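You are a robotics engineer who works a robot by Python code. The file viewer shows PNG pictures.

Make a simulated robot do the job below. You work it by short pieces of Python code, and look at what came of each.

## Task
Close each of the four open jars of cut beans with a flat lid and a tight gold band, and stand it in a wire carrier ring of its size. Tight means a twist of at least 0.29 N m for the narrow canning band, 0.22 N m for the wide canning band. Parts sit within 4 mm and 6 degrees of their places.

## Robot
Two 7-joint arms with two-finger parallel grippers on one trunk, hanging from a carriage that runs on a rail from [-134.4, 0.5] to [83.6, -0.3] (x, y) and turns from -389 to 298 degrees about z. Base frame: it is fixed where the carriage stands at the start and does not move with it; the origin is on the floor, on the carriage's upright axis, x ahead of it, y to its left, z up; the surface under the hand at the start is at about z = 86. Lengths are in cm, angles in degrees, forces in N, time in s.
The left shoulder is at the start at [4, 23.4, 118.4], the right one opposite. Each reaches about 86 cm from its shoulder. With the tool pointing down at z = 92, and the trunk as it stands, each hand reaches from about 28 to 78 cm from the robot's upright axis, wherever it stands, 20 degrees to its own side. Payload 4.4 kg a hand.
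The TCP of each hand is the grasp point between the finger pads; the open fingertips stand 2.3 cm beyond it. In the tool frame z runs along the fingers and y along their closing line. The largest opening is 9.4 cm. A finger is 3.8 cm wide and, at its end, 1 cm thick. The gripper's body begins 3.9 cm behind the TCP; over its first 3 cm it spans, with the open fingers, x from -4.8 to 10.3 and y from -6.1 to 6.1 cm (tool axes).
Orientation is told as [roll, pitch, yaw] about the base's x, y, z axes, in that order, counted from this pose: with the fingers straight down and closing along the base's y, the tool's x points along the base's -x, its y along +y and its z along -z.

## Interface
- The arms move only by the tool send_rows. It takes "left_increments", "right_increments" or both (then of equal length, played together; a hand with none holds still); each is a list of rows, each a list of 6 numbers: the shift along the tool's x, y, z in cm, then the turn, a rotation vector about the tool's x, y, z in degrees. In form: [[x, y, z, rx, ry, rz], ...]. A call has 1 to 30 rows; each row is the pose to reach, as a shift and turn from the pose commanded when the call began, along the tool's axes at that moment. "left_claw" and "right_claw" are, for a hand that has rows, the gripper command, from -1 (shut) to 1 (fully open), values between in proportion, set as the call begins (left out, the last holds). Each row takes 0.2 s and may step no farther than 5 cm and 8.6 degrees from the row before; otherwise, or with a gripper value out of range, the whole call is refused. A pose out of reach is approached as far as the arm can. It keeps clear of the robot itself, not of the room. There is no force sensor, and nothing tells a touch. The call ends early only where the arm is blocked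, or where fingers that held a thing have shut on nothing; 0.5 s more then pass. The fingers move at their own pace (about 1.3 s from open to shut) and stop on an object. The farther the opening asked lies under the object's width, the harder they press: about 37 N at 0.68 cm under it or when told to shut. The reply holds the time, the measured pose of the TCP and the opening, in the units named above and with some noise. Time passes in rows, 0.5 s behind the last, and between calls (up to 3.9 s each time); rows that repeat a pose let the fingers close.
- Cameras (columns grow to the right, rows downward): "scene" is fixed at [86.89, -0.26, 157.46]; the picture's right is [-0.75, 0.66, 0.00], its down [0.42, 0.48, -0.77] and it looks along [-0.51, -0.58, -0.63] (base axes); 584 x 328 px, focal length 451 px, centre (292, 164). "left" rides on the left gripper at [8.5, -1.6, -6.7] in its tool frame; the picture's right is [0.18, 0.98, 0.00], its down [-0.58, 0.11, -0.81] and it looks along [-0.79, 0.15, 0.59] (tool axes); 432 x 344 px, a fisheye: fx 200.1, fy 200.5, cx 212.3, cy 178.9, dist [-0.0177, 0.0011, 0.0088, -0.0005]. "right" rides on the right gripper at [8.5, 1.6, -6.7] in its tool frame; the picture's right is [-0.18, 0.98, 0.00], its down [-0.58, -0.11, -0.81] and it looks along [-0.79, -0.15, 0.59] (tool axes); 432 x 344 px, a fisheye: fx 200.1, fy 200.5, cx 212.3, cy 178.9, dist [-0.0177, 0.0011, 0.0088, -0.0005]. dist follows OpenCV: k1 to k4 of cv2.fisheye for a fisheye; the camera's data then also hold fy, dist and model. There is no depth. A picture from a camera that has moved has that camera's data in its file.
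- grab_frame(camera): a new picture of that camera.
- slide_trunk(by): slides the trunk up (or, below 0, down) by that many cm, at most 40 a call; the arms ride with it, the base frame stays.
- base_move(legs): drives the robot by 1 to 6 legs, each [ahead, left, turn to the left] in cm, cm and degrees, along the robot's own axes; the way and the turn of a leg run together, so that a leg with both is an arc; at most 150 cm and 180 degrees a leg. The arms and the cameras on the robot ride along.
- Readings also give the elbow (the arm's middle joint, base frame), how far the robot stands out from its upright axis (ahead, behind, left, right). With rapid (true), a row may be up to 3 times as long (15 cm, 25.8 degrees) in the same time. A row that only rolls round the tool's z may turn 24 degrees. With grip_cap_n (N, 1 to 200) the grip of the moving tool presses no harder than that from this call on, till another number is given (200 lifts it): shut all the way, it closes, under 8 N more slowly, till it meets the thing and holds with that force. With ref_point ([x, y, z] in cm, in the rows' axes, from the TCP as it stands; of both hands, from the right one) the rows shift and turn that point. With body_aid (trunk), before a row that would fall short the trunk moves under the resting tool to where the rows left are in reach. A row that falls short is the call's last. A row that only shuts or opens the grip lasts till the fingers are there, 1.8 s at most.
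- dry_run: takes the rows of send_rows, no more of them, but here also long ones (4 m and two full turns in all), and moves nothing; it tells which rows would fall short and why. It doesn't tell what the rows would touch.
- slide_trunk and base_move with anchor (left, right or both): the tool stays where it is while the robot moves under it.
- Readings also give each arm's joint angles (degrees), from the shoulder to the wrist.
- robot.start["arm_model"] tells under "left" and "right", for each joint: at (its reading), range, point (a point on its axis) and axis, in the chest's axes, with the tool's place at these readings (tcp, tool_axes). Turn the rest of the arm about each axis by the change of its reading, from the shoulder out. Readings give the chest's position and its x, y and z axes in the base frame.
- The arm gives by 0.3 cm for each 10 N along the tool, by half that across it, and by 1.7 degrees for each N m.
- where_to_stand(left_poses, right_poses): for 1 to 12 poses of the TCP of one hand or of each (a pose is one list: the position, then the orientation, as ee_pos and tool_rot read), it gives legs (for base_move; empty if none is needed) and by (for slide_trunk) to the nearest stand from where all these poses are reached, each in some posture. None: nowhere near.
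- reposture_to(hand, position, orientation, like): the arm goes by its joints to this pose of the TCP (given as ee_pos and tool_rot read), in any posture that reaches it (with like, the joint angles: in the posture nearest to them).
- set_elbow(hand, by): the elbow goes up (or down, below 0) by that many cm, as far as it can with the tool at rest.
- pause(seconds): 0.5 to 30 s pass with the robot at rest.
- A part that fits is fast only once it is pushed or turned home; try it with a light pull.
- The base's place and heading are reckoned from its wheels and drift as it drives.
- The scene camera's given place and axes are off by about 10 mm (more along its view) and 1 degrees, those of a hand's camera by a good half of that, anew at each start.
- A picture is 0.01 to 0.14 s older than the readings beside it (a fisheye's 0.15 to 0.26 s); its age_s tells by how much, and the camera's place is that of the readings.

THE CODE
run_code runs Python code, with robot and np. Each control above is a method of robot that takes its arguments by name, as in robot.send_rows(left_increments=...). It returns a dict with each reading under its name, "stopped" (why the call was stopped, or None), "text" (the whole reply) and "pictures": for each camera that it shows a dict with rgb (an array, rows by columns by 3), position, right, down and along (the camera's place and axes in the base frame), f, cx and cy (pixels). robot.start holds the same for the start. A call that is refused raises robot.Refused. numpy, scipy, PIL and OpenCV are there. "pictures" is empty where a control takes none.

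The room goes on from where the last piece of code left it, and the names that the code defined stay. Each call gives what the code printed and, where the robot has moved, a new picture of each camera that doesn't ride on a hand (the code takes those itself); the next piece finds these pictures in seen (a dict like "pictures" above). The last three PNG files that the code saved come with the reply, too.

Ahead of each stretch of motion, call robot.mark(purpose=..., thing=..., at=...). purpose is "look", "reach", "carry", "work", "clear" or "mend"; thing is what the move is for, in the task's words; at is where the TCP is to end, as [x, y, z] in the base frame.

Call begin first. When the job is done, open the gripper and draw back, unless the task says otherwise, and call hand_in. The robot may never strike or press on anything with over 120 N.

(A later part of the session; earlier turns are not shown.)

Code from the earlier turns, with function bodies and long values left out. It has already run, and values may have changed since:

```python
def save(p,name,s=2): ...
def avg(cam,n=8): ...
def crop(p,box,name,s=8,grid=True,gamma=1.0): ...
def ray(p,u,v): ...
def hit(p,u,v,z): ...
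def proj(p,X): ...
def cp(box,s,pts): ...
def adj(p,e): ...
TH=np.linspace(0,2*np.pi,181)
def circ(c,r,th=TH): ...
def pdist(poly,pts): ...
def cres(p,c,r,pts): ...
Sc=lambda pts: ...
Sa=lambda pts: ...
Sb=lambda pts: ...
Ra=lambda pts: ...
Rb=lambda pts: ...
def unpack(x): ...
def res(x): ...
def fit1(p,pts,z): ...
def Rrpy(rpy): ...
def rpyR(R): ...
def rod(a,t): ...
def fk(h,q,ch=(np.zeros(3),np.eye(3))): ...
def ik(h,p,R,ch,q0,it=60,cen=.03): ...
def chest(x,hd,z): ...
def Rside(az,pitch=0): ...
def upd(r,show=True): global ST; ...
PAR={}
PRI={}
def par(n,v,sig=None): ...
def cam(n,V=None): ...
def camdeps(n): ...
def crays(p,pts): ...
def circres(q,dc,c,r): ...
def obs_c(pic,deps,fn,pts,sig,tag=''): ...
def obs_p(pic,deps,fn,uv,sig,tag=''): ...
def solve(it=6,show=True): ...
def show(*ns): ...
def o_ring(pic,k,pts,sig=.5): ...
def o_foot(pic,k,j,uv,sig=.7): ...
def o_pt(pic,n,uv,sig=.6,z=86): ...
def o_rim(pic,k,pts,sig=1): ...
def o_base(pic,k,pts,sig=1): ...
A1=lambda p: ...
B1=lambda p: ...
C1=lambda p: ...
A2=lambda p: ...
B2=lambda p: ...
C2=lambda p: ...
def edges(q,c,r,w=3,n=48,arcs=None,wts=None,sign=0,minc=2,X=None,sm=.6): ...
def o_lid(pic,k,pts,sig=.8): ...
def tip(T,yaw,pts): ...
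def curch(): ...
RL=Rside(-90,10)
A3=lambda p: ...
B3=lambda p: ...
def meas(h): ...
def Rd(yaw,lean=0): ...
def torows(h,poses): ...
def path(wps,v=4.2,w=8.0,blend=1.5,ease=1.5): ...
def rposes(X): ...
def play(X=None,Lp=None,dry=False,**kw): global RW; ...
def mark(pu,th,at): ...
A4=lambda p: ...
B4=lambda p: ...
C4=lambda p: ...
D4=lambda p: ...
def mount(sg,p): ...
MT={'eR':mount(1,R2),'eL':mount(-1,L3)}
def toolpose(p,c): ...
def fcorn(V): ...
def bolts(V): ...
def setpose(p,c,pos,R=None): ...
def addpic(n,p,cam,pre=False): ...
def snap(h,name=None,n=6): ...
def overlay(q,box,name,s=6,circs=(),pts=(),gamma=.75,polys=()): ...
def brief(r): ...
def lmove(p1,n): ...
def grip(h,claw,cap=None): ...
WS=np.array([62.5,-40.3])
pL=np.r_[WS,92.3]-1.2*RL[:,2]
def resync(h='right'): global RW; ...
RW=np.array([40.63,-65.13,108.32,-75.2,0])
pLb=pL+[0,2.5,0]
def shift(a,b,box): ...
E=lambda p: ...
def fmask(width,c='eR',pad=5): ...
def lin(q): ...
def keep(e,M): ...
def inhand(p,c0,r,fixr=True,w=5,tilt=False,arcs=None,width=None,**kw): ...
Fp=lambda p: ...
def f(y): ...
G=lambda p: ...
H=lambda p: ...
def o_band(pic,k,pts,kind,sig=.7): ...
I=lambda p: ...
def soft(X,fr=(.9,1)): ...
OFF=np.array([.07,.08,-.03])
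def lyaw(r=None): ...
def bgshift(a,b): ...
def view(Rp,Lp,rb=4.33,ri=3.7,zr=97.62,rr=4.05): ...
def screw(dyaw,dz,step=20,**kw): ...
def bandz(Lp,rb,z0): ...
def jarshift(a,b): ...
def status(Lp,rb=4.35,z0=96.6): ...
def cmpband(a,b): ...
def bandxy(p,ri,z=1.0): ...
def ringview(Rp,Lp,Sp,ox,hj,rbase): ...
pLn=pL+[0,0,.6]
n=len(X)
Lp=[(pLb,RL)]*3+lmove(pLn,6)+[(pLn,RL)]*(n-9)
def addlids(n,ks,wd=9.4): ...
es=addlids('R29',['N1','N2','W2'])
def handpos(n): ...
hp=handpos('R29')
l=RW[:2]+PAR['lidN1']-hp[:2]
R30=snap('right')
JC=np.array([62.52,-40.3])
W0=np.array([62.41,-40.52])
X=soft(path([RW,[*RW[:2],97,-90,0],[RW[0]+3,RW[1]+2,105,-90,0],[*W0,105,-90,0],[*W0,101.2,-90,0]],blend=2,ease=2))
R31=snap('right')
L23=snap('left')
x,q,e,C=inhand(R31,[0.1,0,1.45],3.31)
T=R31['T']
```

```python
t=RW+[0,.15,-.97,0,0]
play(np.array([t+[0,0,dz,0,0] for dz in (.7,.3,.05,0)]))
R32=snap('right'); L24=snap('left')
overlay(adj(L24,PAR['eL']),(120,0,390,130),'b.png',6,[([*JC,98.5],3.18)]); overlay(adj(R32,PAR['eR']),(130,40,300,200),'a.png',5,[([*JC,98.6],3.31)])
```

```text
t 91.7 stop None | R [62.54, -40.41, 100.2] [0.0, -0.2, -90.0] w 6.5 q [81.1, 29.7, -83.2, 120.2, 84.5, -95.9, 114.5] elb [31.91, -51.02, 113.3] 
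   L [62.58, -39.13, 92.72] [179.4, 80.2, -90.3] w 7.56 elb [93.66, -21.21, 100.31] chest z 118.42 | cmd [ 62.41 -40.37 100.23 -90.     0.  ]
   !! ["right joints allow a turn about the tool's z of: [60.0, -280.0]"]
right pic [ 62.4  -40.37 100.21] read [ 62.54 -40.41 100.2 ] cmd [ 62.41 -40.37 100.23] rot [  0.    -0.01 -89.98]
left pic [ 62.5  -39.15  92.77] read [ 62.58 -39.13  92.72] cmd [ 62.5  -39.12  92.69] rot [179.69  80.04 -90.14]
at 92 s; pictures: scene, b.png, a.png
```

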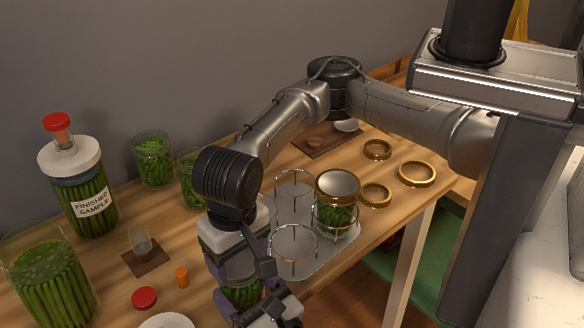

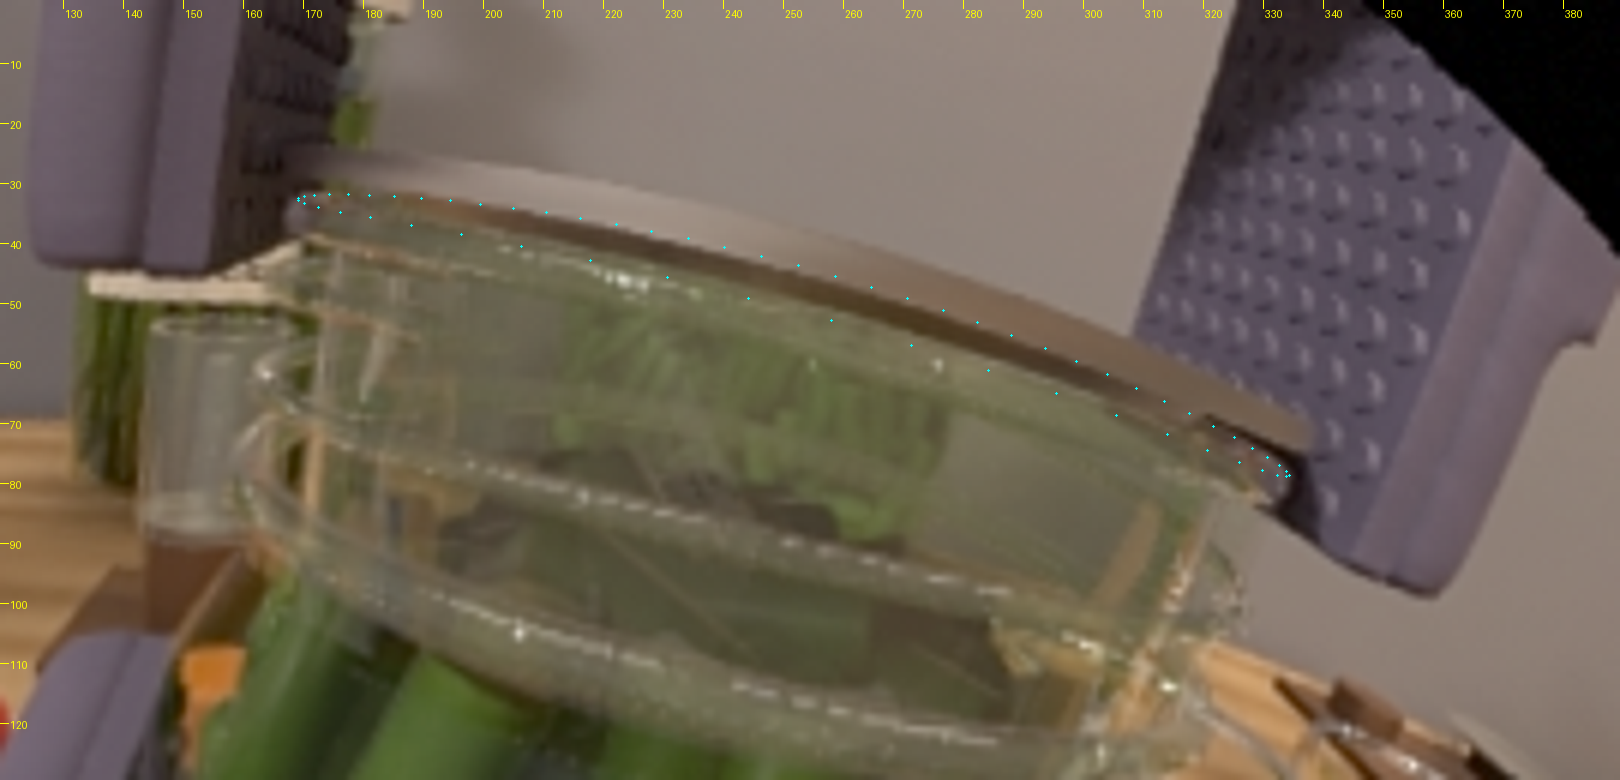

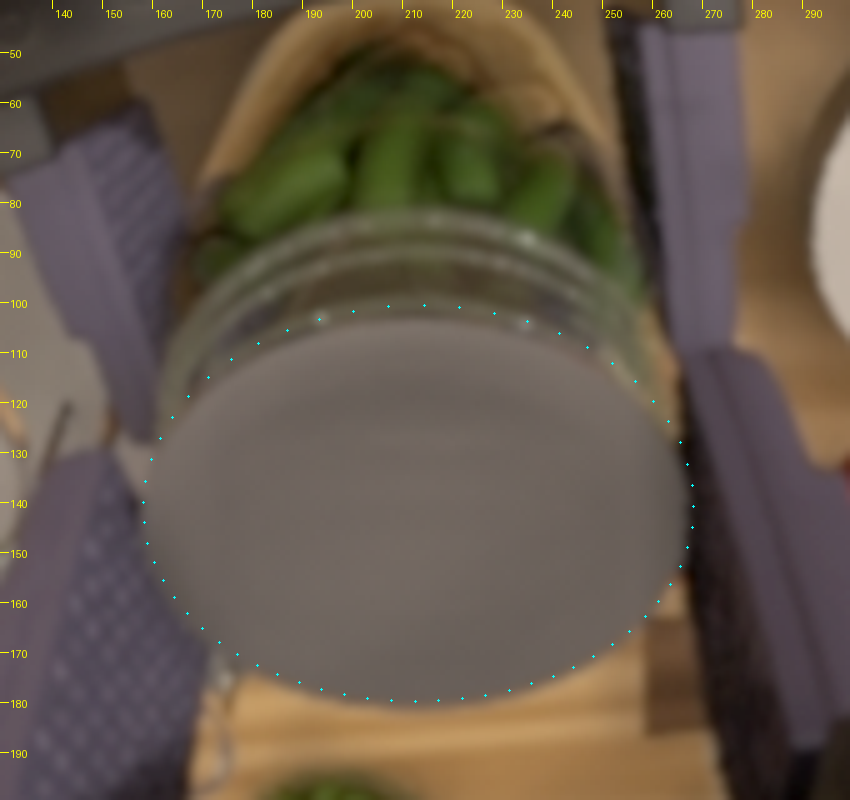

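```python
mark('clear','narrow flat lid',[*JC,105])
play(np.array([RW+[0,0,dz,0,0] for dz in (-.1,-.12,-.12,-.1)]),right_claw=0.85)
b=PAR['bandN2']-[.03,.03]
mark('reach','narrow gold band',[*b,88.7])
X=soft(path([RW,[*RW[:2],102,-90,0],[*RW[:2],105.3,-80,0],[b[0]+2,b[1],105.3,12,0],[*b,101,22,0],[*b,92.5,30,0]],blend=1.5,w=8.3,ease=2)); print(len(X)); play(X,dry=True); play(X)
R33=snap('right','R33'); PRI['nR33']=(np.zeros(6),np.array([.07]*3+[.08]*3)); L25=snap('left')
overlay(adj(L25,PAR['eL']),(120,0,390,130),'b.png',5,[([*JC,98.5],3.18)])
overlay(cam('R33'),(130,30,300,180),'a.png',7,[([*PAR['bandN2'],87.64],3.45),([*PAR['bandN2'],87.64],2.85),([*PAR['bandN2'],86],3.45)])
```

```text
t 93.2 stop None | R [62.58, -40.39, 100.11] [0.0, -0.2, -90.0] w 8.72 q [81.0, 29.7, -83.2, 120.1, 84.3, -95.9, 114.5] elb [31.55, -50.67, 113.49] 
   L [62.58, -39.13, 92.72] [179.4, 80.2, -90.3] w 7.56 elb [93.66, -21.21, 100.31] chest z 118.42 | cmd [ 62.41 -40.37 100.13 -90.     0.  ]
   !! ["right joints allow a turn about the tool's z of: [60.0, -280.0]"]
19
every row is in reach
t 97.3 stop None | R [24.33, -43.35, 92.4] [0.1, 0.2, 30.0] w 8.72 q [67.9, 97.1, -90.4, 136.2, 75.1, -72.9, -53.8] elb [-3.0, -28.29, 119.19] 
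   L [62.59, -39.12, 92.72] [179.5, 80.2, -90.3] w 7.56 elb [93.29, -21.01, 100.68] chest z 118.52 | cmd [ 24.06 -43.43  92.5   30.     0.  ]
   !! ["right joints allow a turn about the tool's z of: [220.0, -110.0]"]
right pic [ 23.98 -43.35  92.48] read [ 24.33 -43.35  92.4 ] cmd [ 24.06 -43.43  92.5 ] rot [-0.05  0.31 29.93]
left pic [ 62.5  -39.15  92.77] read [ 62.59 -39.12  92.72] cmd [ 62.5  -39.12  92.69] rot [179.73  80.09 -90.12]
at 97 s; pictures: scene, b.png, a.png
```

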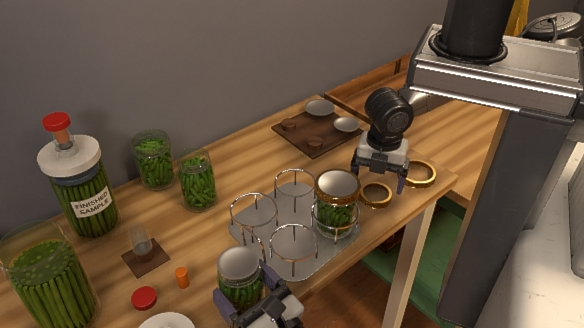

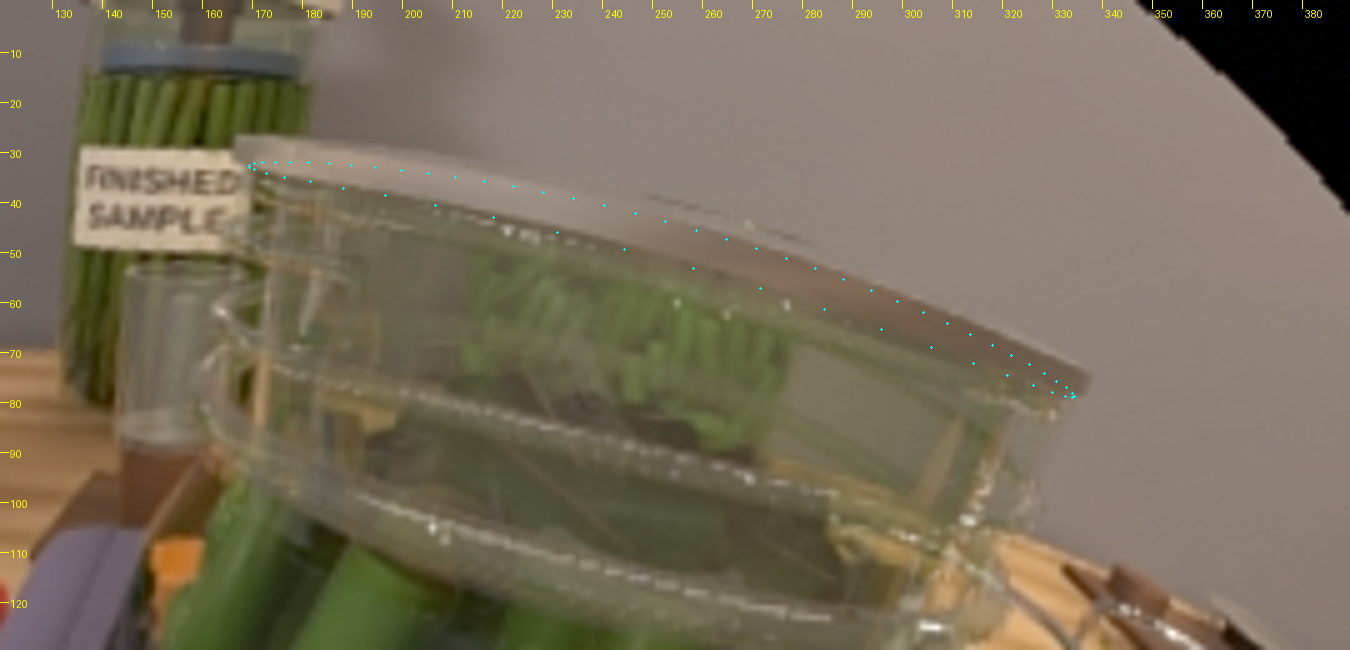

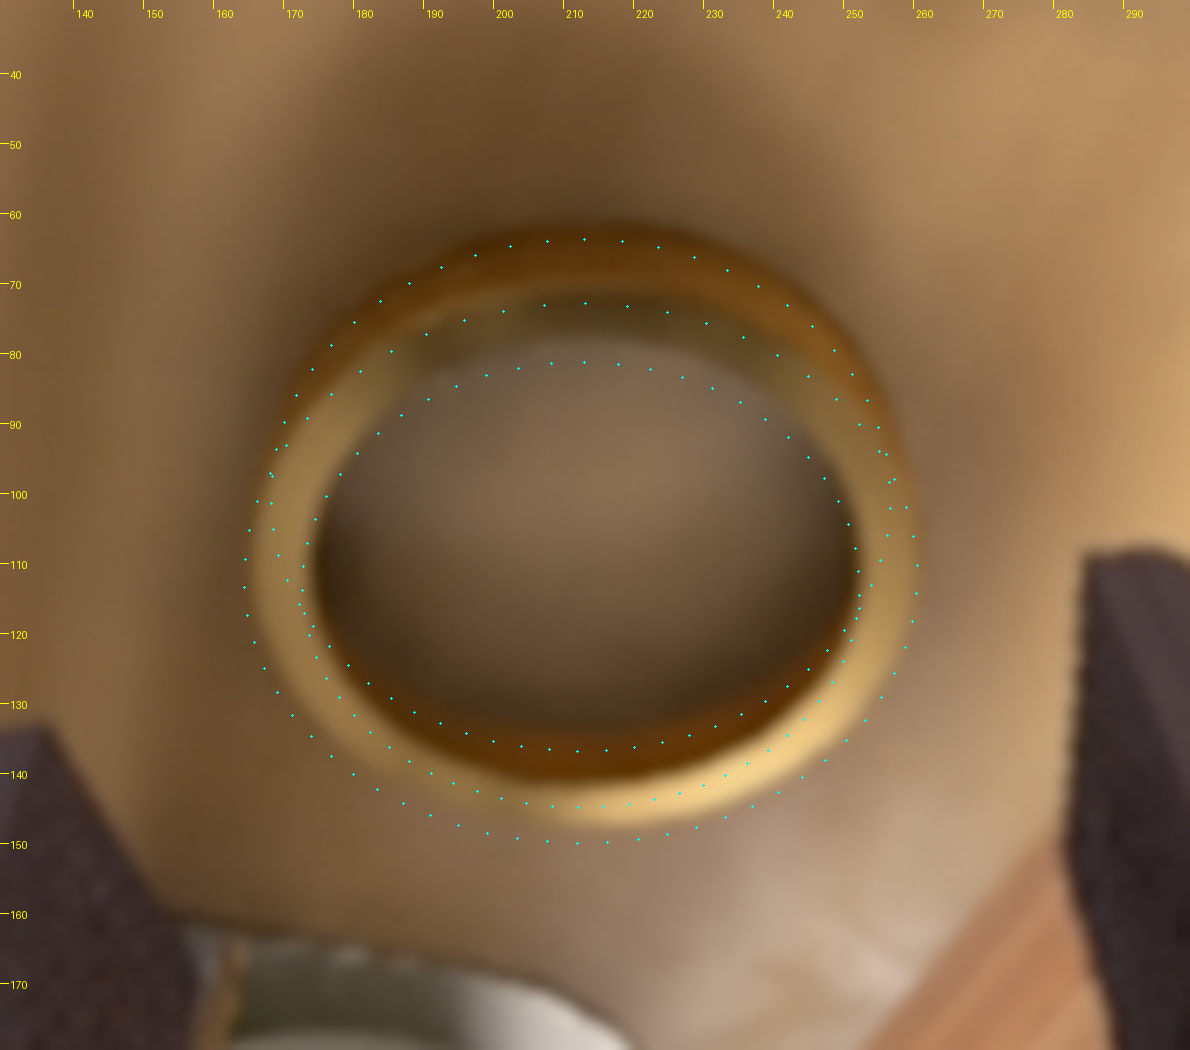

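```python
pts=cp((130,30),7,[(312,575),(345,448),(440,365),(590,338),(740,370),(830,452),(861,560),(830,670),(730,755),(590,785),(450,755),(345,670)])
f_=fit1(cam('R33'),pts,87.58); print(f_.round(2),R33['T'][0].round(2))
b=RW[:2]+f_[:2]-R33['T'][0][:2]; print(b)
play(path([RW,[*b,90.8,30,0],[*b,88.68,30,0]],v=1.6))
grip('right',-1,24)
R34=snap('right'); ox=bandxy(R34,2.86)
def view(Rp,Lp,k,ox=(0,0)):
    rb,ri,zr,rr=(4.33,3.7,97.62,4.05) if k=='W' else (3.5,2.86,98.5,3.18)
    T=Rp['T']; bc=[T[0]+circ([ox[0],ox[1],z_],r_,TH[::3])@T[1].T for z_,r_ in [(1.0,ri),(2.6,rb)]]
    overlay(adj(Rp,PAR['eR']),(110,40,320,210),'a.png',5,[([*JC,zr+.15],rr+.1)] if np.linalg.norm(T[0][:2]-JC)<3 else [],polys=bc)
    if Lp is not None: overlay(adj(Lp,PAR['eL']),(90,0,410,180),'b.png',4,[([*JC,zr],rr)],polys=bc[1:])
view(R34,None,'N')
```

```text
[ 23.8  -43.43   2.82] [ 24.15 -43.38  92.45]
[ 23.71860748 -43.48053336]
t 98.4 stop None | R [23.88, -43.48, 88.68] [0.1, 0.3, 30.0] w 8.72 q [64.0, 95.0, -93.8, 133.3, 70.0, -67.4, -52.8] elb [-2.1, -29.09, 118.42] 
   L [62.59, -39.12, 92.72] [179.5, 80.2, -90.3] w 7.56 elb [93.29, -21.01, 100.68] chest z 118.52 | cmd [ 23.72 -43.48  88.68  30.     0.  ]
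   !! ["right joints allow a turn about the tool's z of: [220.0, -120.0]"]
t 99.6 stop None | R [23.9, -43.48, 88.67] [0.0, 0.3, 30.0] w 7.2 q [64.0, 95.0, -93.8, 133.3, 70.0, -67.4, -52.8] elb [-2.1, -29.09, 118.42] 
   L [62.59, -39.12, 92.72] [179.5, 80.0, -90.4] w 7.56 elb [93.29, -21.01, 100.68] chest z 118.52 | cmd [ 23.72 -43.48  88.68  30.     0.  ]
   !! ["right joints allow a turn about the tool's z of: [220.0, -120.0]"]
right pic [ 23.79 -43.39  88.66] read [ 23.9  -43.48  88.67] cmd [ 23.72 -43.48  88.68] rot [ 0.09  0.34 30.02]
band in hand [-0.16  0.15] 25 0.56
at 100 s; pictures: scene, a.png
```

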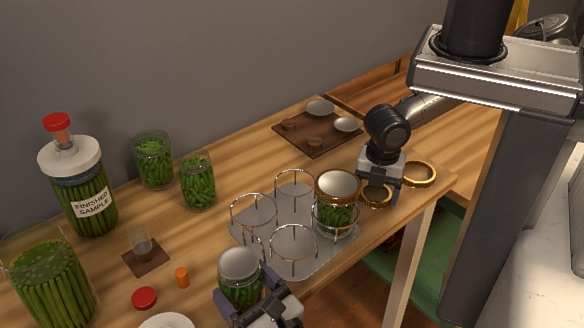

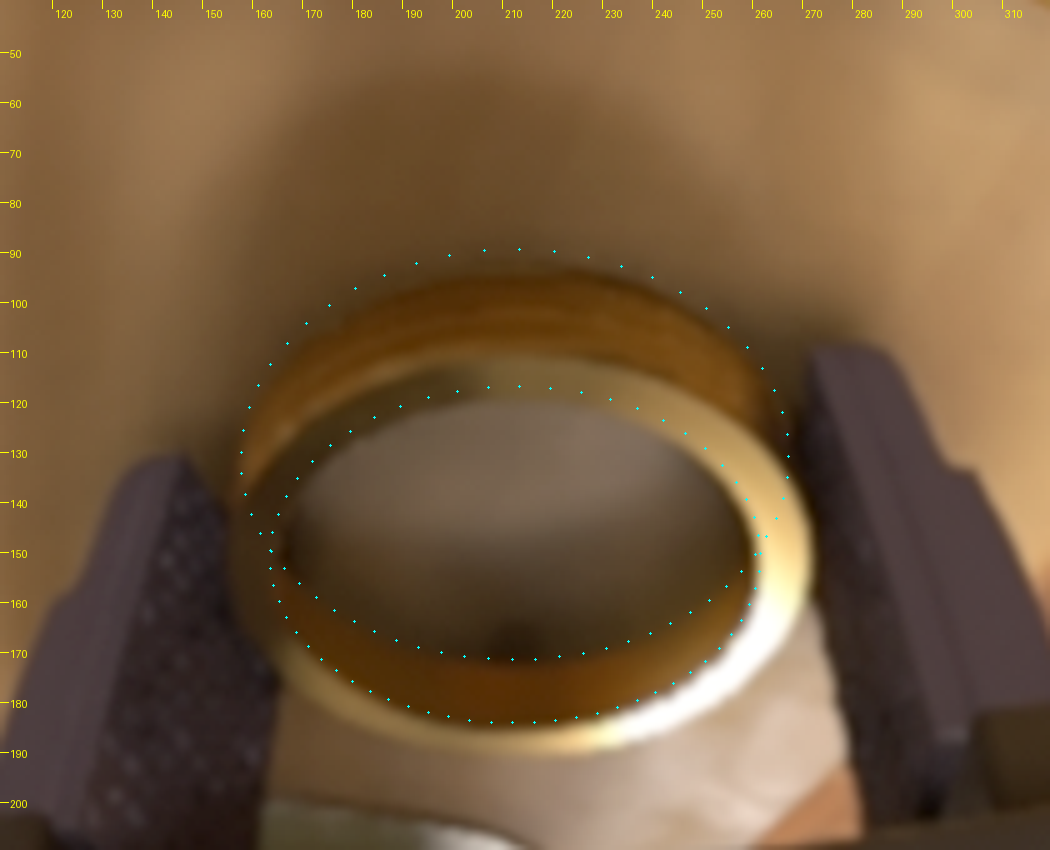

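```python
ox=np.array([-.14,0]); JC=np.array([62.5,-40.3]); CC=JC-[.07,.06]
def tcpfor(C,yaw,ox): return C-(Rd(yaw)@[ox[0],0,0])[:2]
W0=tcpfor(CC,180,ox); print(W0)
mark('carry','narrow gold band',[*JC,100.3])
X=soft(path([RW,[*b,94,31,0],[*b,105.3,50,0],[*W0,105.8,172,0],[*W0,102,180,0]],blend=1.5,w=8.3,ease=2)); print(len(X)); play(X,dry=True); play(X)
R35=snap('right'); L26=snap('left'); ox2=bandxy(R35,2.82); view(R35,L26,'N',ox)
```

```text
[ 62.57 -40.36]
23
every row is in reach
t 104.5 stop None | R [62.69, -40.28, 101.94] [-0.3, 0.0, 179.9] w 7.2 q [83.1, 29.4, -83.0, 119.9, 86.7, -96.0, -155.3] elb [32.18, -51.19, 114.92] 
   L [62.59, -39.13, 92.72] [179.3, 80.2, -90.3] w 7.56 elb [93.29, -21.01, 100.68] chest z 118.55 | cmd [ 62.57 -40.36 102.   180.     0.  ]
   !! ["right joints allow a turn about the tool's z of: [330.0, -10.0]"]
right pic [ 62.71 -40.18 101.85] read [ 62.69 -40.28 101.94] cmd [ 62.57 -40.36 102.  ] rot [  -0.18   -0.03 -179.99]
left pic [ 62.51 -39.15  92.76] read [ 62.59 -39.13  92.72] cmd [ 62.5  -39.12  92.69] rot [179.68  80.02 -90.12]
band in hand [-0.08  0.01] 33 0.27
at 105 s; pictures: scene, a.png, b.png
```

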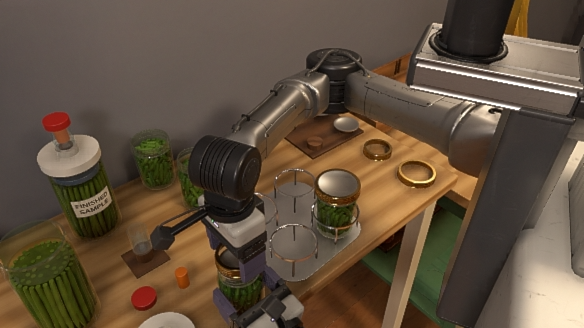

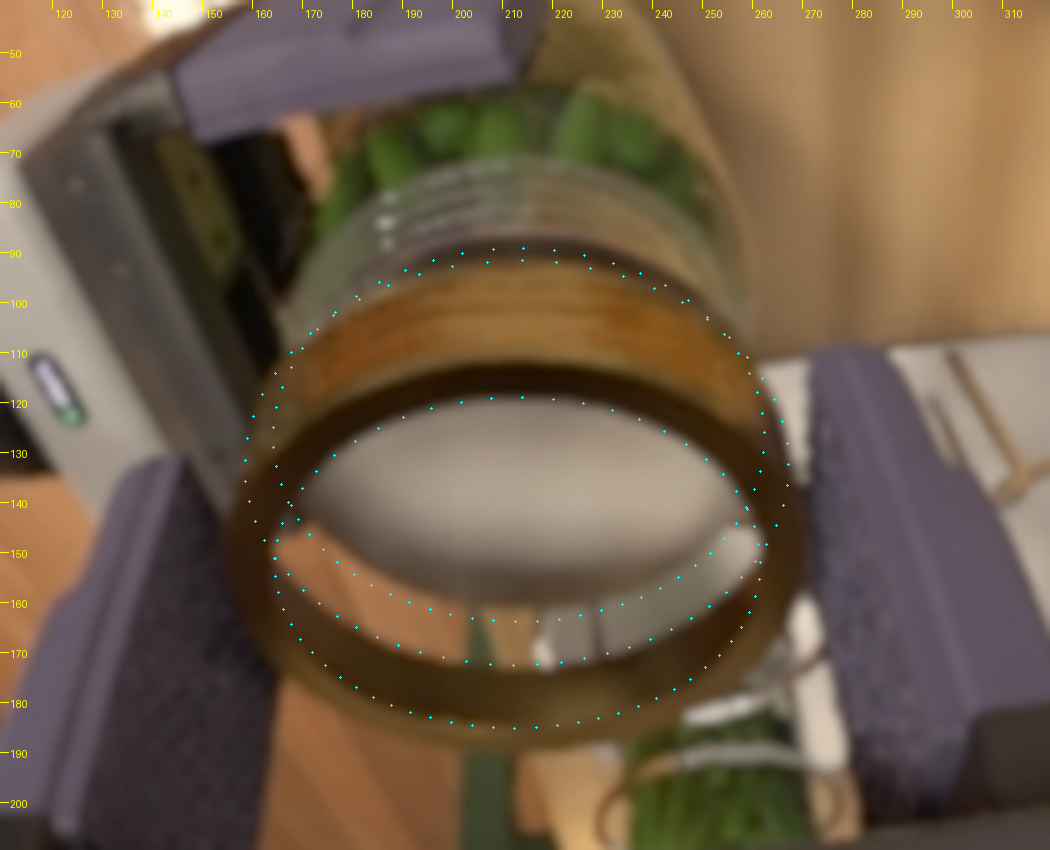

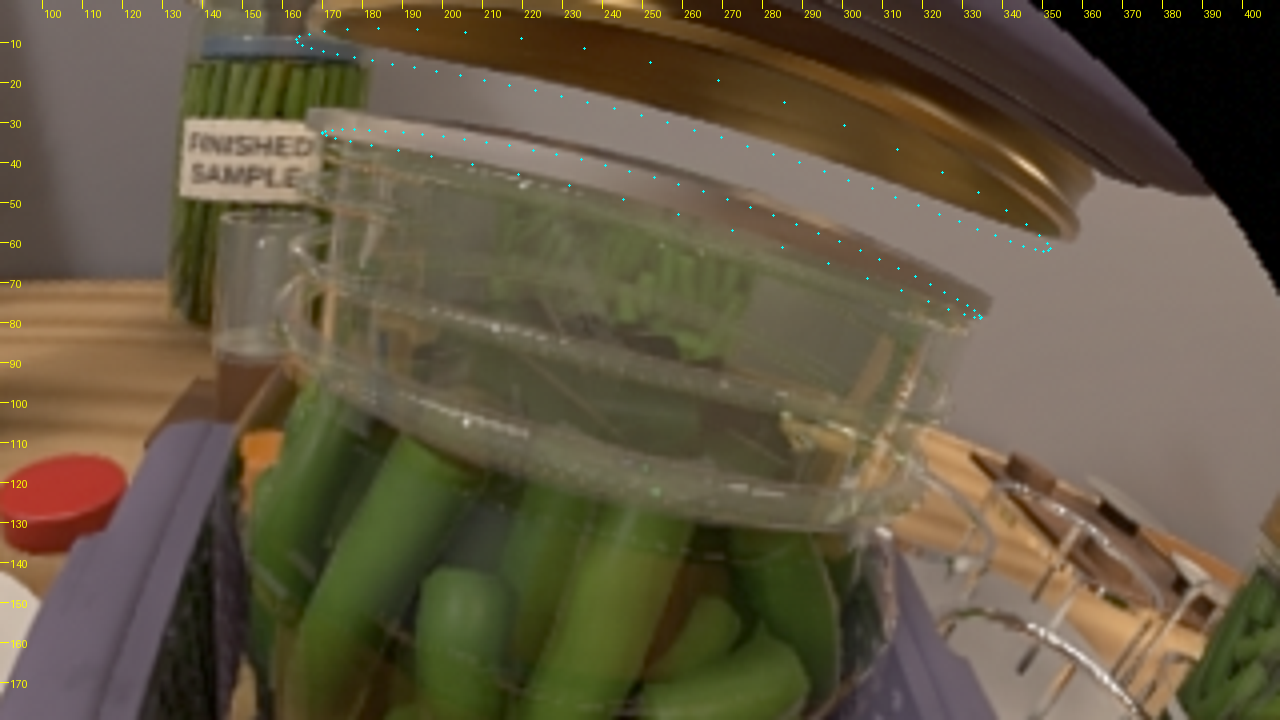

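```python
Lref=L26; print(lyaw())
t=RW+[.11,-.06,0,0,0]; t[2]=100.27
play(np.array([t+[0,0,dz,0,0] for dz in (1.35,.85,.4,.08,0)]))
R36=snap('right'); L27=snap('left'); bandxy(R36,2.82); status(L27,3.5,97.7); view(R36,L27,'N',ox)
```

```text
(np.float64(0.41), np.float64(0.17))
t 105.7 stop None | R [62.82, -40.4, 100.24] [-0.2, 0.0, 179.9] w 7.2 q [81.6, 29.4, -84.2, 119.6, 84.5, -95.0, -155.5] elb [31.74, -51.03, 113.93] 
   L [62.59, -39.12, 92.72] [179.4, 80.1, -90.4] w 7.56 elb [93.29, -21.01, 100.68] chest z 118.55 | cmd [ 62.68 -40.42 100.27 180.     0.  ]
   !! ["right joints allow a turn about the tool's z of: [330.0, -10.0]"]
right pic [ 62.64 -40.35 100.31] read [ 62.82 -40.4  100.24] cmd [ 62.68 -40.42 100.27] rot [ -0.01   0.03 179.91]
left pic [ 62.51 -39.    92.6 ] read [ 62.59 -39.12  92.72] cmd [ 62.5  -39.12  92.69] rot [179.36  80.   -90.43]
band in hand [-0.1   0.02] 34 0.39
right lag -0.1 left yaw [0.21, 0.18] bg [[-0.07000000029802322, 0.029999999329447746], [-0.03999999910593033, 0.12999999523162842], [-0.009999999776482582, 0.009999999776482582]] jar (array([-0.13, -0.04], dtype=float32), 0.994) band z [97.77, 97.79, 97.78]
at 106 s; pictures: scene, a.png, b.png
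```

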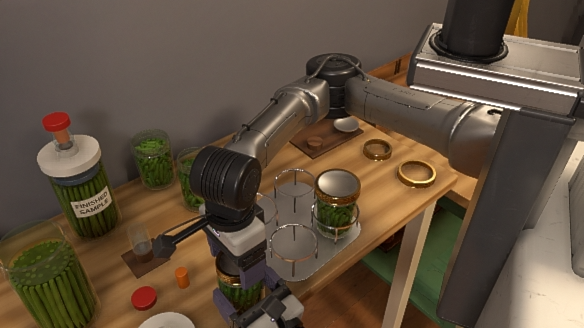

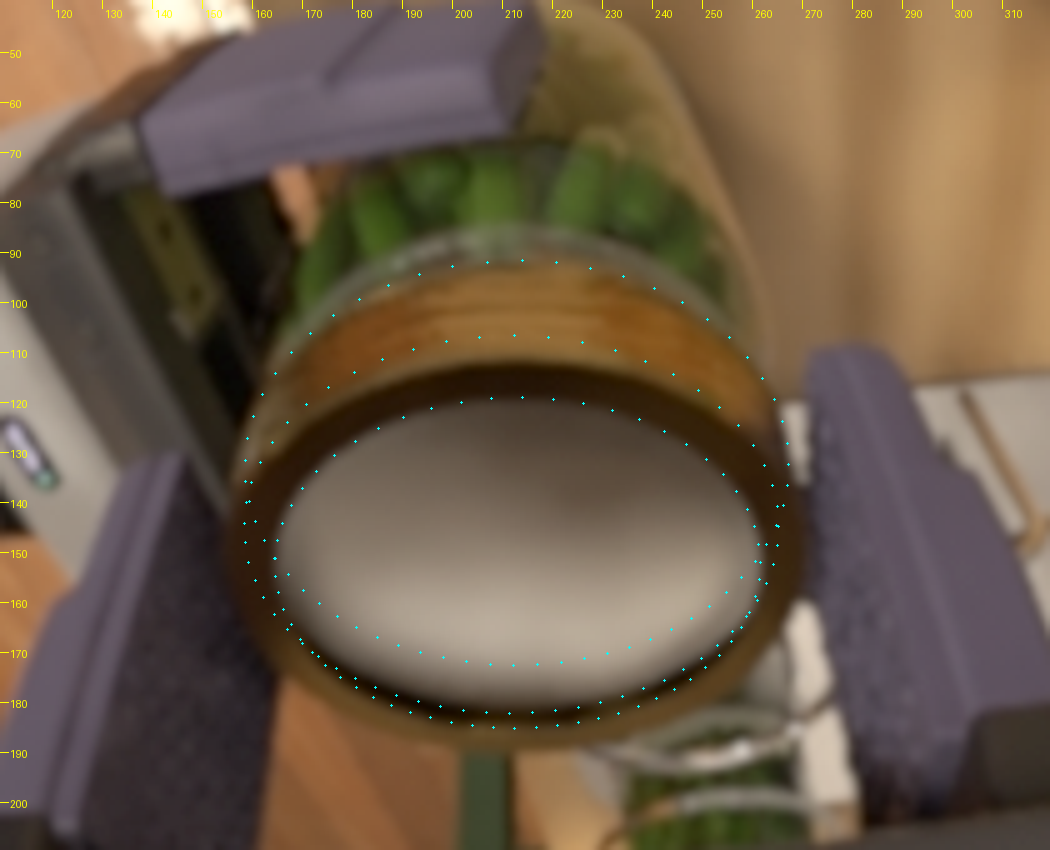

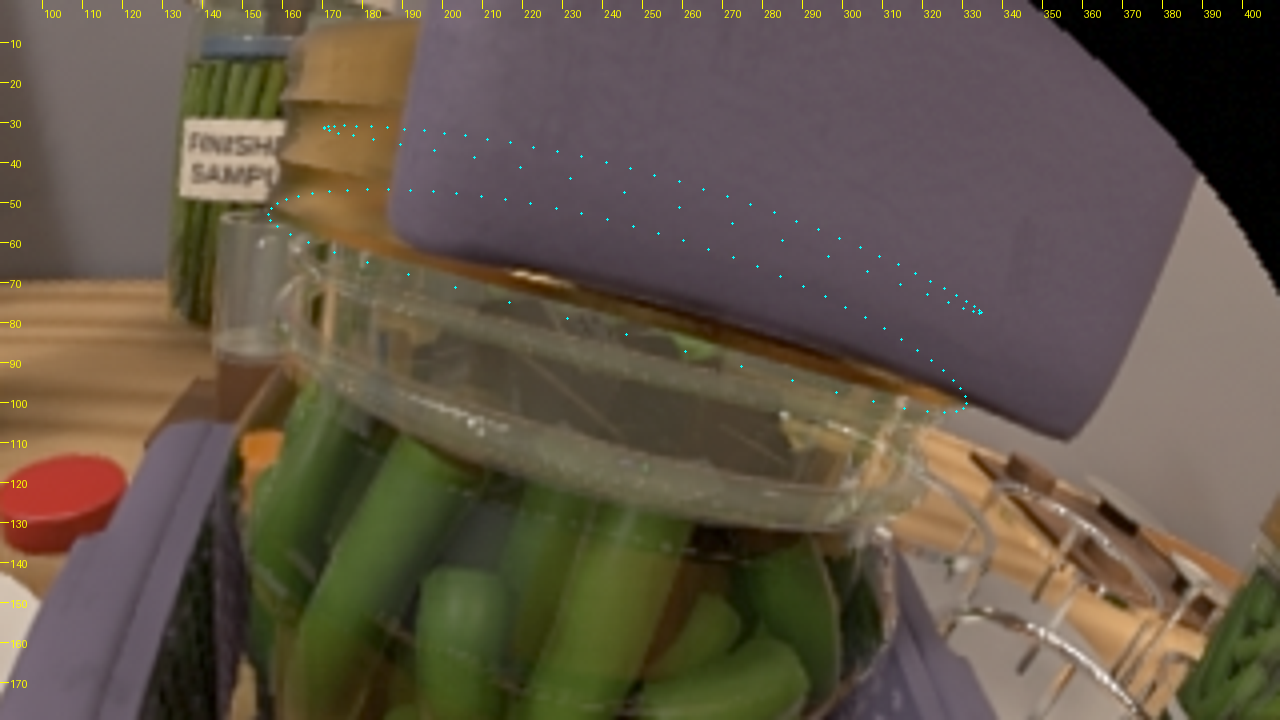

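```python
def screw2(dyaw,dz,ox,dz0=0,step=20,C=None,**kw):
    C0=RW[:2]+(Rd(RW[3])@[ox[0],0,0])[:2]; C=C0 if C is None else C
    X=soft(path([RW,RW+[0,0,dz,-dyaw,0]],w=step,ease=2 if dyaw>60 else 1.2),(.85,1))
    for i,x in enumerate(X):
        f=min(1,(i+1)/4); x[:2]=tcpfor(C0+(C-C0)*f,x[3],ox); x[2]+=dz0
    return play(X,**kw)
ox=np.array([-.1,0])
mark('work','narrow gold band',[*JC,99.8])
screw2(270,-.36,ox,dz0=-.13,C=np.array([62.5,-40.39]))
R37=snap('right'); L28=snap('left'); bandxy(R37,2.82); status(L28,3.5,97.4); view(R37,L28,'N',ox)
```

```text
t 109.4 stop None | R [62.64, -39.98, 99.79] [-0.1, 0.3, -90.2] w 7.2 q [77.6, 29.2, -80.2, 120.1, 82.6, -98.4, 114.3] elb [32.04, -50.61, 111.63] 
   L [62.61, -39.15, 92.73] [179.1, 80.2, -90.8] w 7.56 elb [93.41, -20.84, 100.17] chest z 118.47 | cmd [ 62.5  -40.29  99.78 -90.     0.  ]
   !! ["right joints allow a turn about the tool's z of: [60.0, -280.0]"]
right pic [ 62.39 -40.21  99.79] read [ 62.64 -39.98  99.79] cmd [ 62.5  -40.29  99.78] rot [  0.01   0.23 -90.1 ]
left pic [ 62.57 -39.19  92.63] read [ 62.61 -39.15  92.73] cmd [ 62.5  -39.12  92.69] rot [179.35  80.17 -90.48]
band in hand [-0.09 -0.  ] 34 0.29
right lag -0.2 left yaw [0.11, 0.21] bg [[-0.15000000596046448, -0.09000000357627869], [-0.11999999731779099, 0.09000000357627869], [-0.1599999964237213, 0.18000000715255737]] jar (array([ 0.04, -0.05], dtype=float32), 0.995) band z [97.42, 97.39, 97.21]
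at 109 s; pictures: scene, a.png, b.png
```

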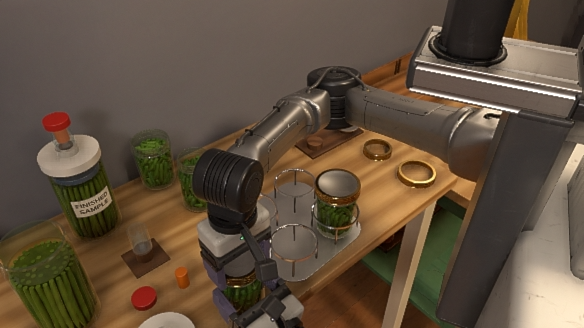

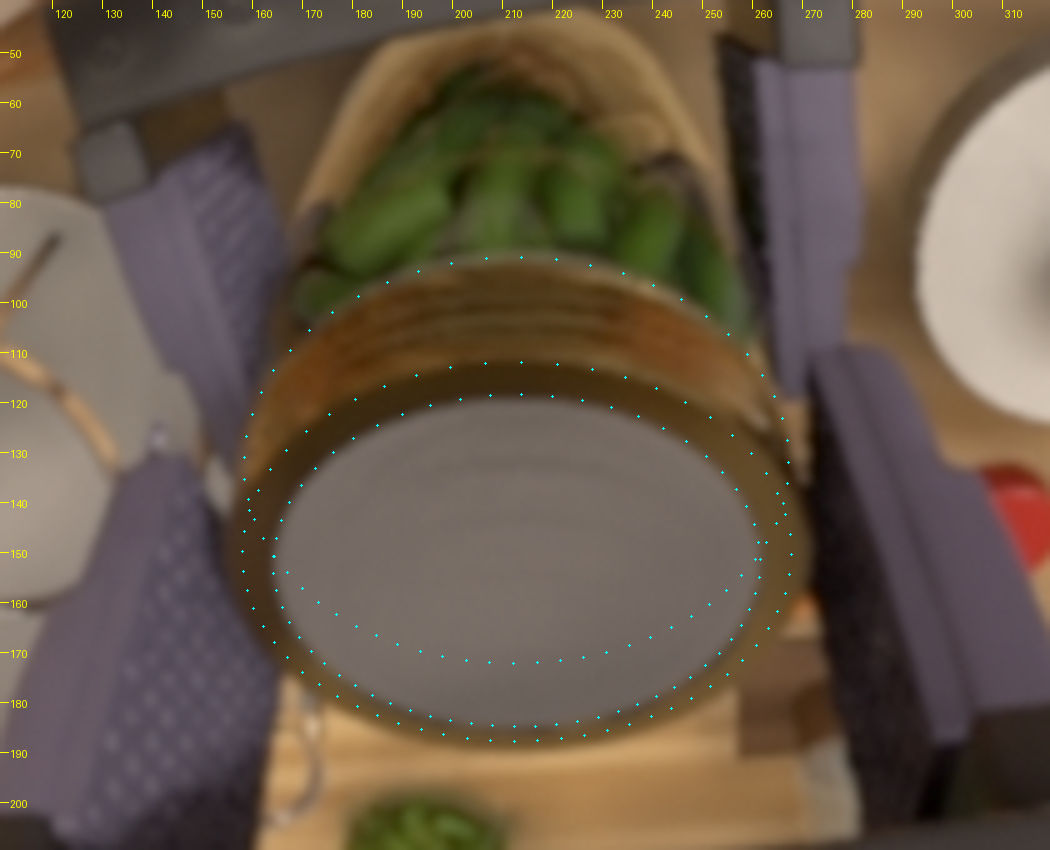

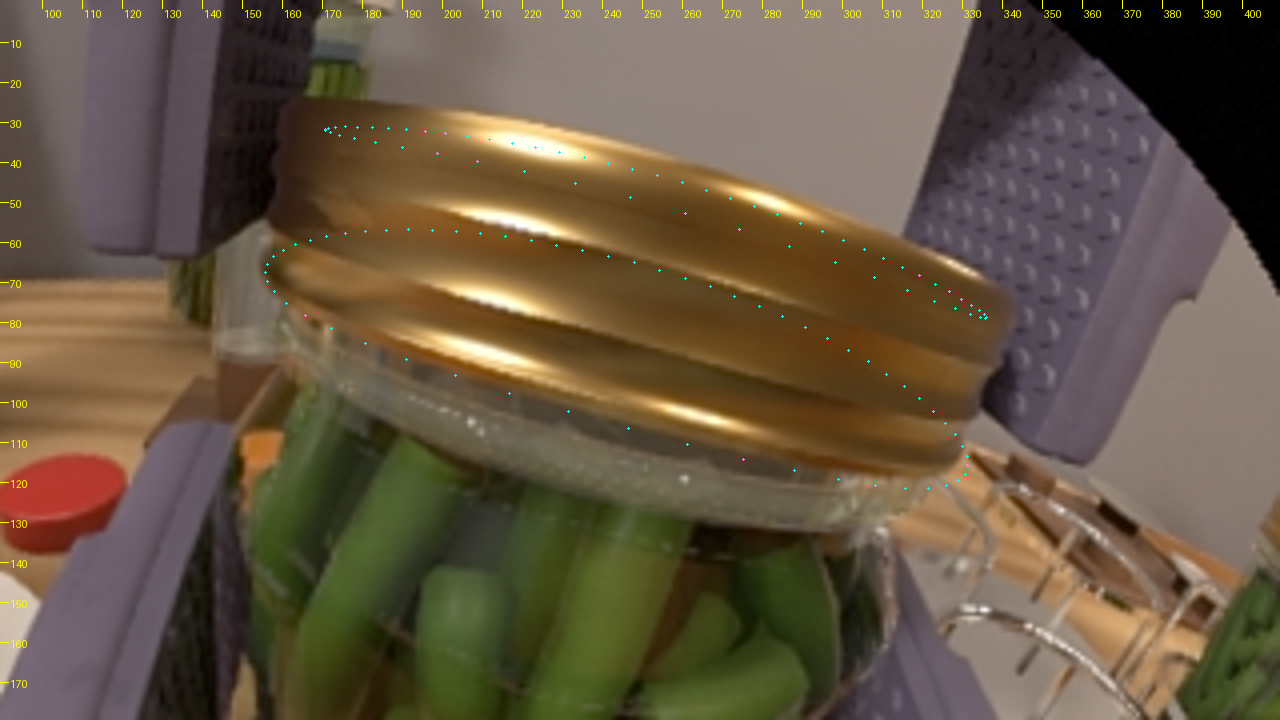

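```python
screw2(35,-.05,ox,step=9)
R38=snap('right'); L29=snap('left'); bandxy(R38,2.82); status(L29,3.5,97.4); cmpband(L28,L29); view(R38,L29,'N',ox)
```

```text
t 111.1 stop None | R [62.62, -40.27, 99.6] [-0.3, 0.2, -123.9] w 7.19 q [76.7, 29.1, -79.4, 119.9, 82.2, -99.2, 147.7] elb [32.05, -50.93, 110.68] 
   L [62.63, -39.11, 92.72] [179.4, 80.1, -91.7] w 7.56 elb [93.74, -20.65, 100.46] chest z 118.51 | cmd [  62.56  -40.31   99.73 -125.      0.  ]
   !! ["right joints allow a turn about the tool's z of: [20.0, -320.0]"]
right pic [ 62.59 -40.29  99.72] read [ 62.62 -40.27  99.6 ] cmd [ 62.56 -40.31  99.73] rot [  -0.19    0.17 -123.86]
left pic [ 62.52 -39.05  92.62] read [ 62.63 -39.11  92.72] cmd [ 62.5  -39.12  92.69] rot [179.46  80.09 -91.72]
band in hand [ 0.08 -0.03] 34 0.32
right lag 1.1 left yaw [-1.09, -1.24] bg [[-3.9600000381469727, 1.5800000429153442], [-2.3299999237060547, 2.4000000953674316], [-2.5799999237060547, -3.4800000190734863]] jar (array([-0.03,  0.31], dtype=float32), 0.991) band z [97.38, 97.34, 97.15]
top (array([0.43, 1.02], dtype=float32), 0.953); mid (array([0.37, 0.85], dtype=float32), 0.995); bot (array([-0.02,  0.41], dtype=float32), 0.984); beans (array([-0.08,  0.33], dtype=float32), 0.991);
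at 111 s; pictures: scene, a.png, b.png
```

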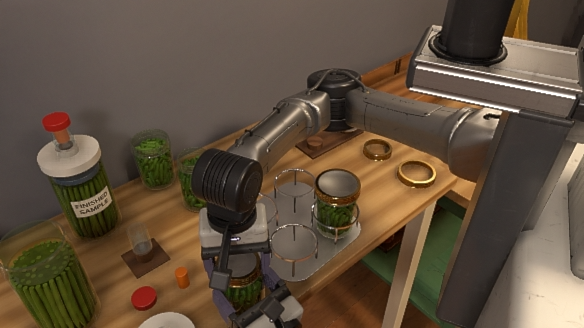

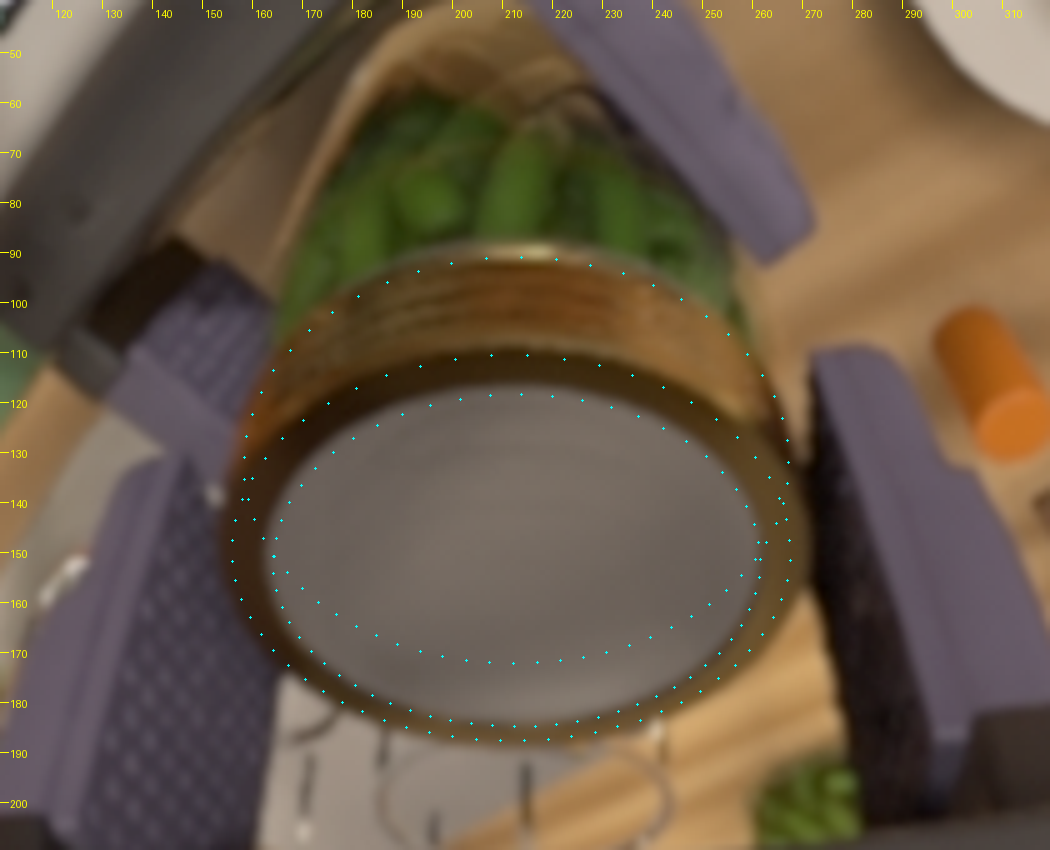

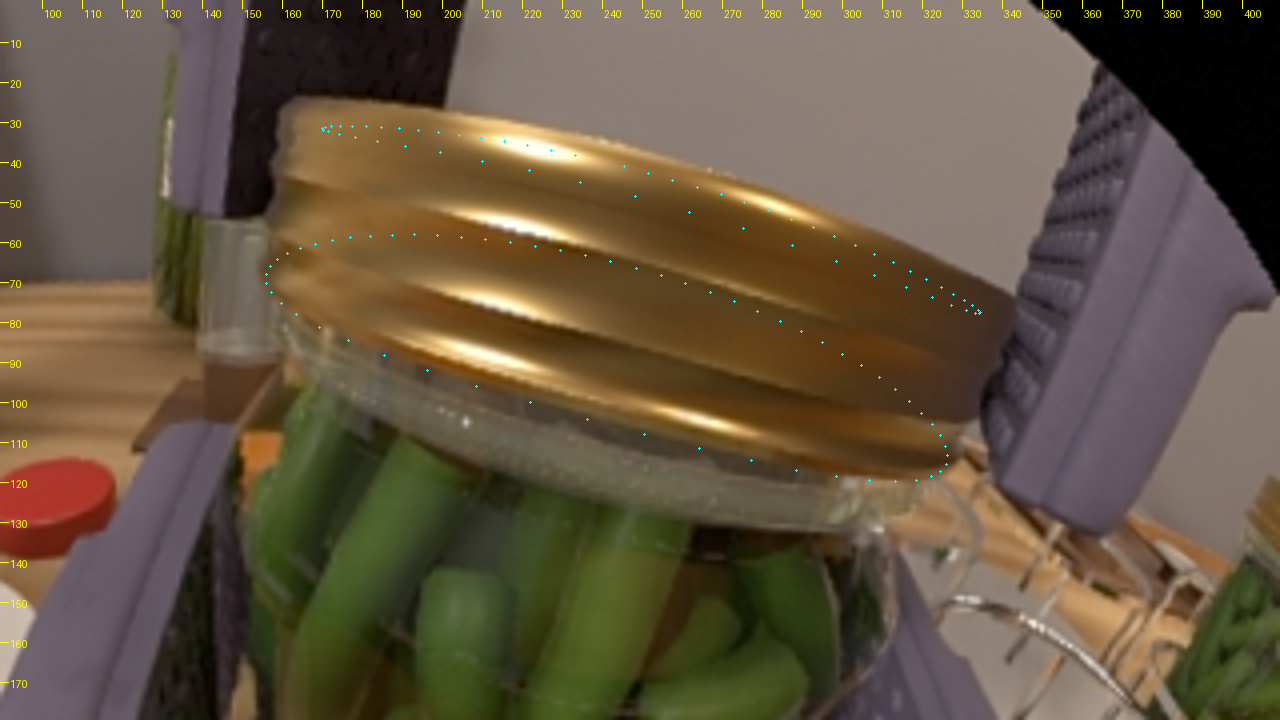

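```python
def grip2(lc,rc,cap):
    r=upd(robot.send_rows(left_increments=[[0.]*6],right_increments=[[0.]*6],left_claw=float(lc),right_claw=float(rc),grip_cap_n=cap),False); brief(r)
mark('clear','closed narrow jar',pLb)
grip2(1,-1,200)
R39=snap('right'); ox=bandxy(R39,2.82); zj=RW[2]
c=tcpfor(PAR['ringA']-[.05,.08],-90,ox); print(c)
mark('carry','closed narrow jar',[*c,zj+.25])
X=soft(path([RW,[*RW[:2],zj+9.7,-121,0],[50,-52,zj+9.7,-103,0],[*c,zj+9.7,-90,0],[*c,zj+6.2,-90,0]],v=3,blend=1.5,ease=2.5)); n=len(X)
Lp=lmove(pLb,6)+[(pLb,RL)]*(n-6)
play(X,Lp,dry=True); play(X,Lp)
R40=snap('right'); L30=snap('left'); S5=avg('scene',6); bandxy(R40,2.82); ringview(R40,L30,S5,ox,zj-86,3.7)
```

```text
t 112.1 stop None | R [62.67, -40.26, 99.6] [-0.2, 0.2, -125.0] w 7.17 q [76.7, 29.0, -79.3, 119.8, 82.1, -99.2, 148.8] elb [32.15, -50.49, 111.16] 
   L [62.57, -39.08, 92.7] [179.3, 80.2, -90.9] w 9.38 elb [93.74, -20.85, 100.71] chest z 118.51 | cmd [  62.56  -40.31   99.73 -125.      0.  ]
   !! ["right joints allow a turn about the tool's z of: [20.0, -320.0]"]
right pic [ 62.46 -40.28  99.82] read [ 62.67 -40.26  99.6 ] cmd [ 62.56 -40.31  99.73] rot [  -0.3     0.13 -124.98]
band in hand [ 0.08 -0.02] 34 0.38
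[ 37.72336467 -54.86561004]
every row is in reach
t 116.1 stop None | R [37.76, -54.89, 105.8] [0.1, 0.2, -90.4] w 7.17 q [84.0, 69.3, -76.5, 117.7, 91.9, -97.8, 73.3] elb [7.91, -42.61, 117.31] 
   L [62.6, -36.53, 92.03] [179.4, 80.2, -90.8] w 9.38 elb [93.31, -20.05, 99.14] chest z 118.51 | cmd [ 37.72 -54.87 105.93 -90.     0.  ]
   !! ["right joints allow a turn about the tool's z of: [90.0, -240.0]"]
right pic [ 37.81 -54.86 105.9 ] read [ 37.76 -54.89 105.8 ] cmd [ 37.72 -54.87 105.93] rot [  0.19   0.08 -90.28]
left pic [ 62.52 -36.56  92.03] read [ 62.6  -36.53  92.03] cmd [ 62.5  -36.62  92.09] rot [179.69  80.18 -90.48]
band in hand [ 0.07 -0.02] 34 0.35
at 116 s; pictures: scene, a.png, b.png, c.png
```

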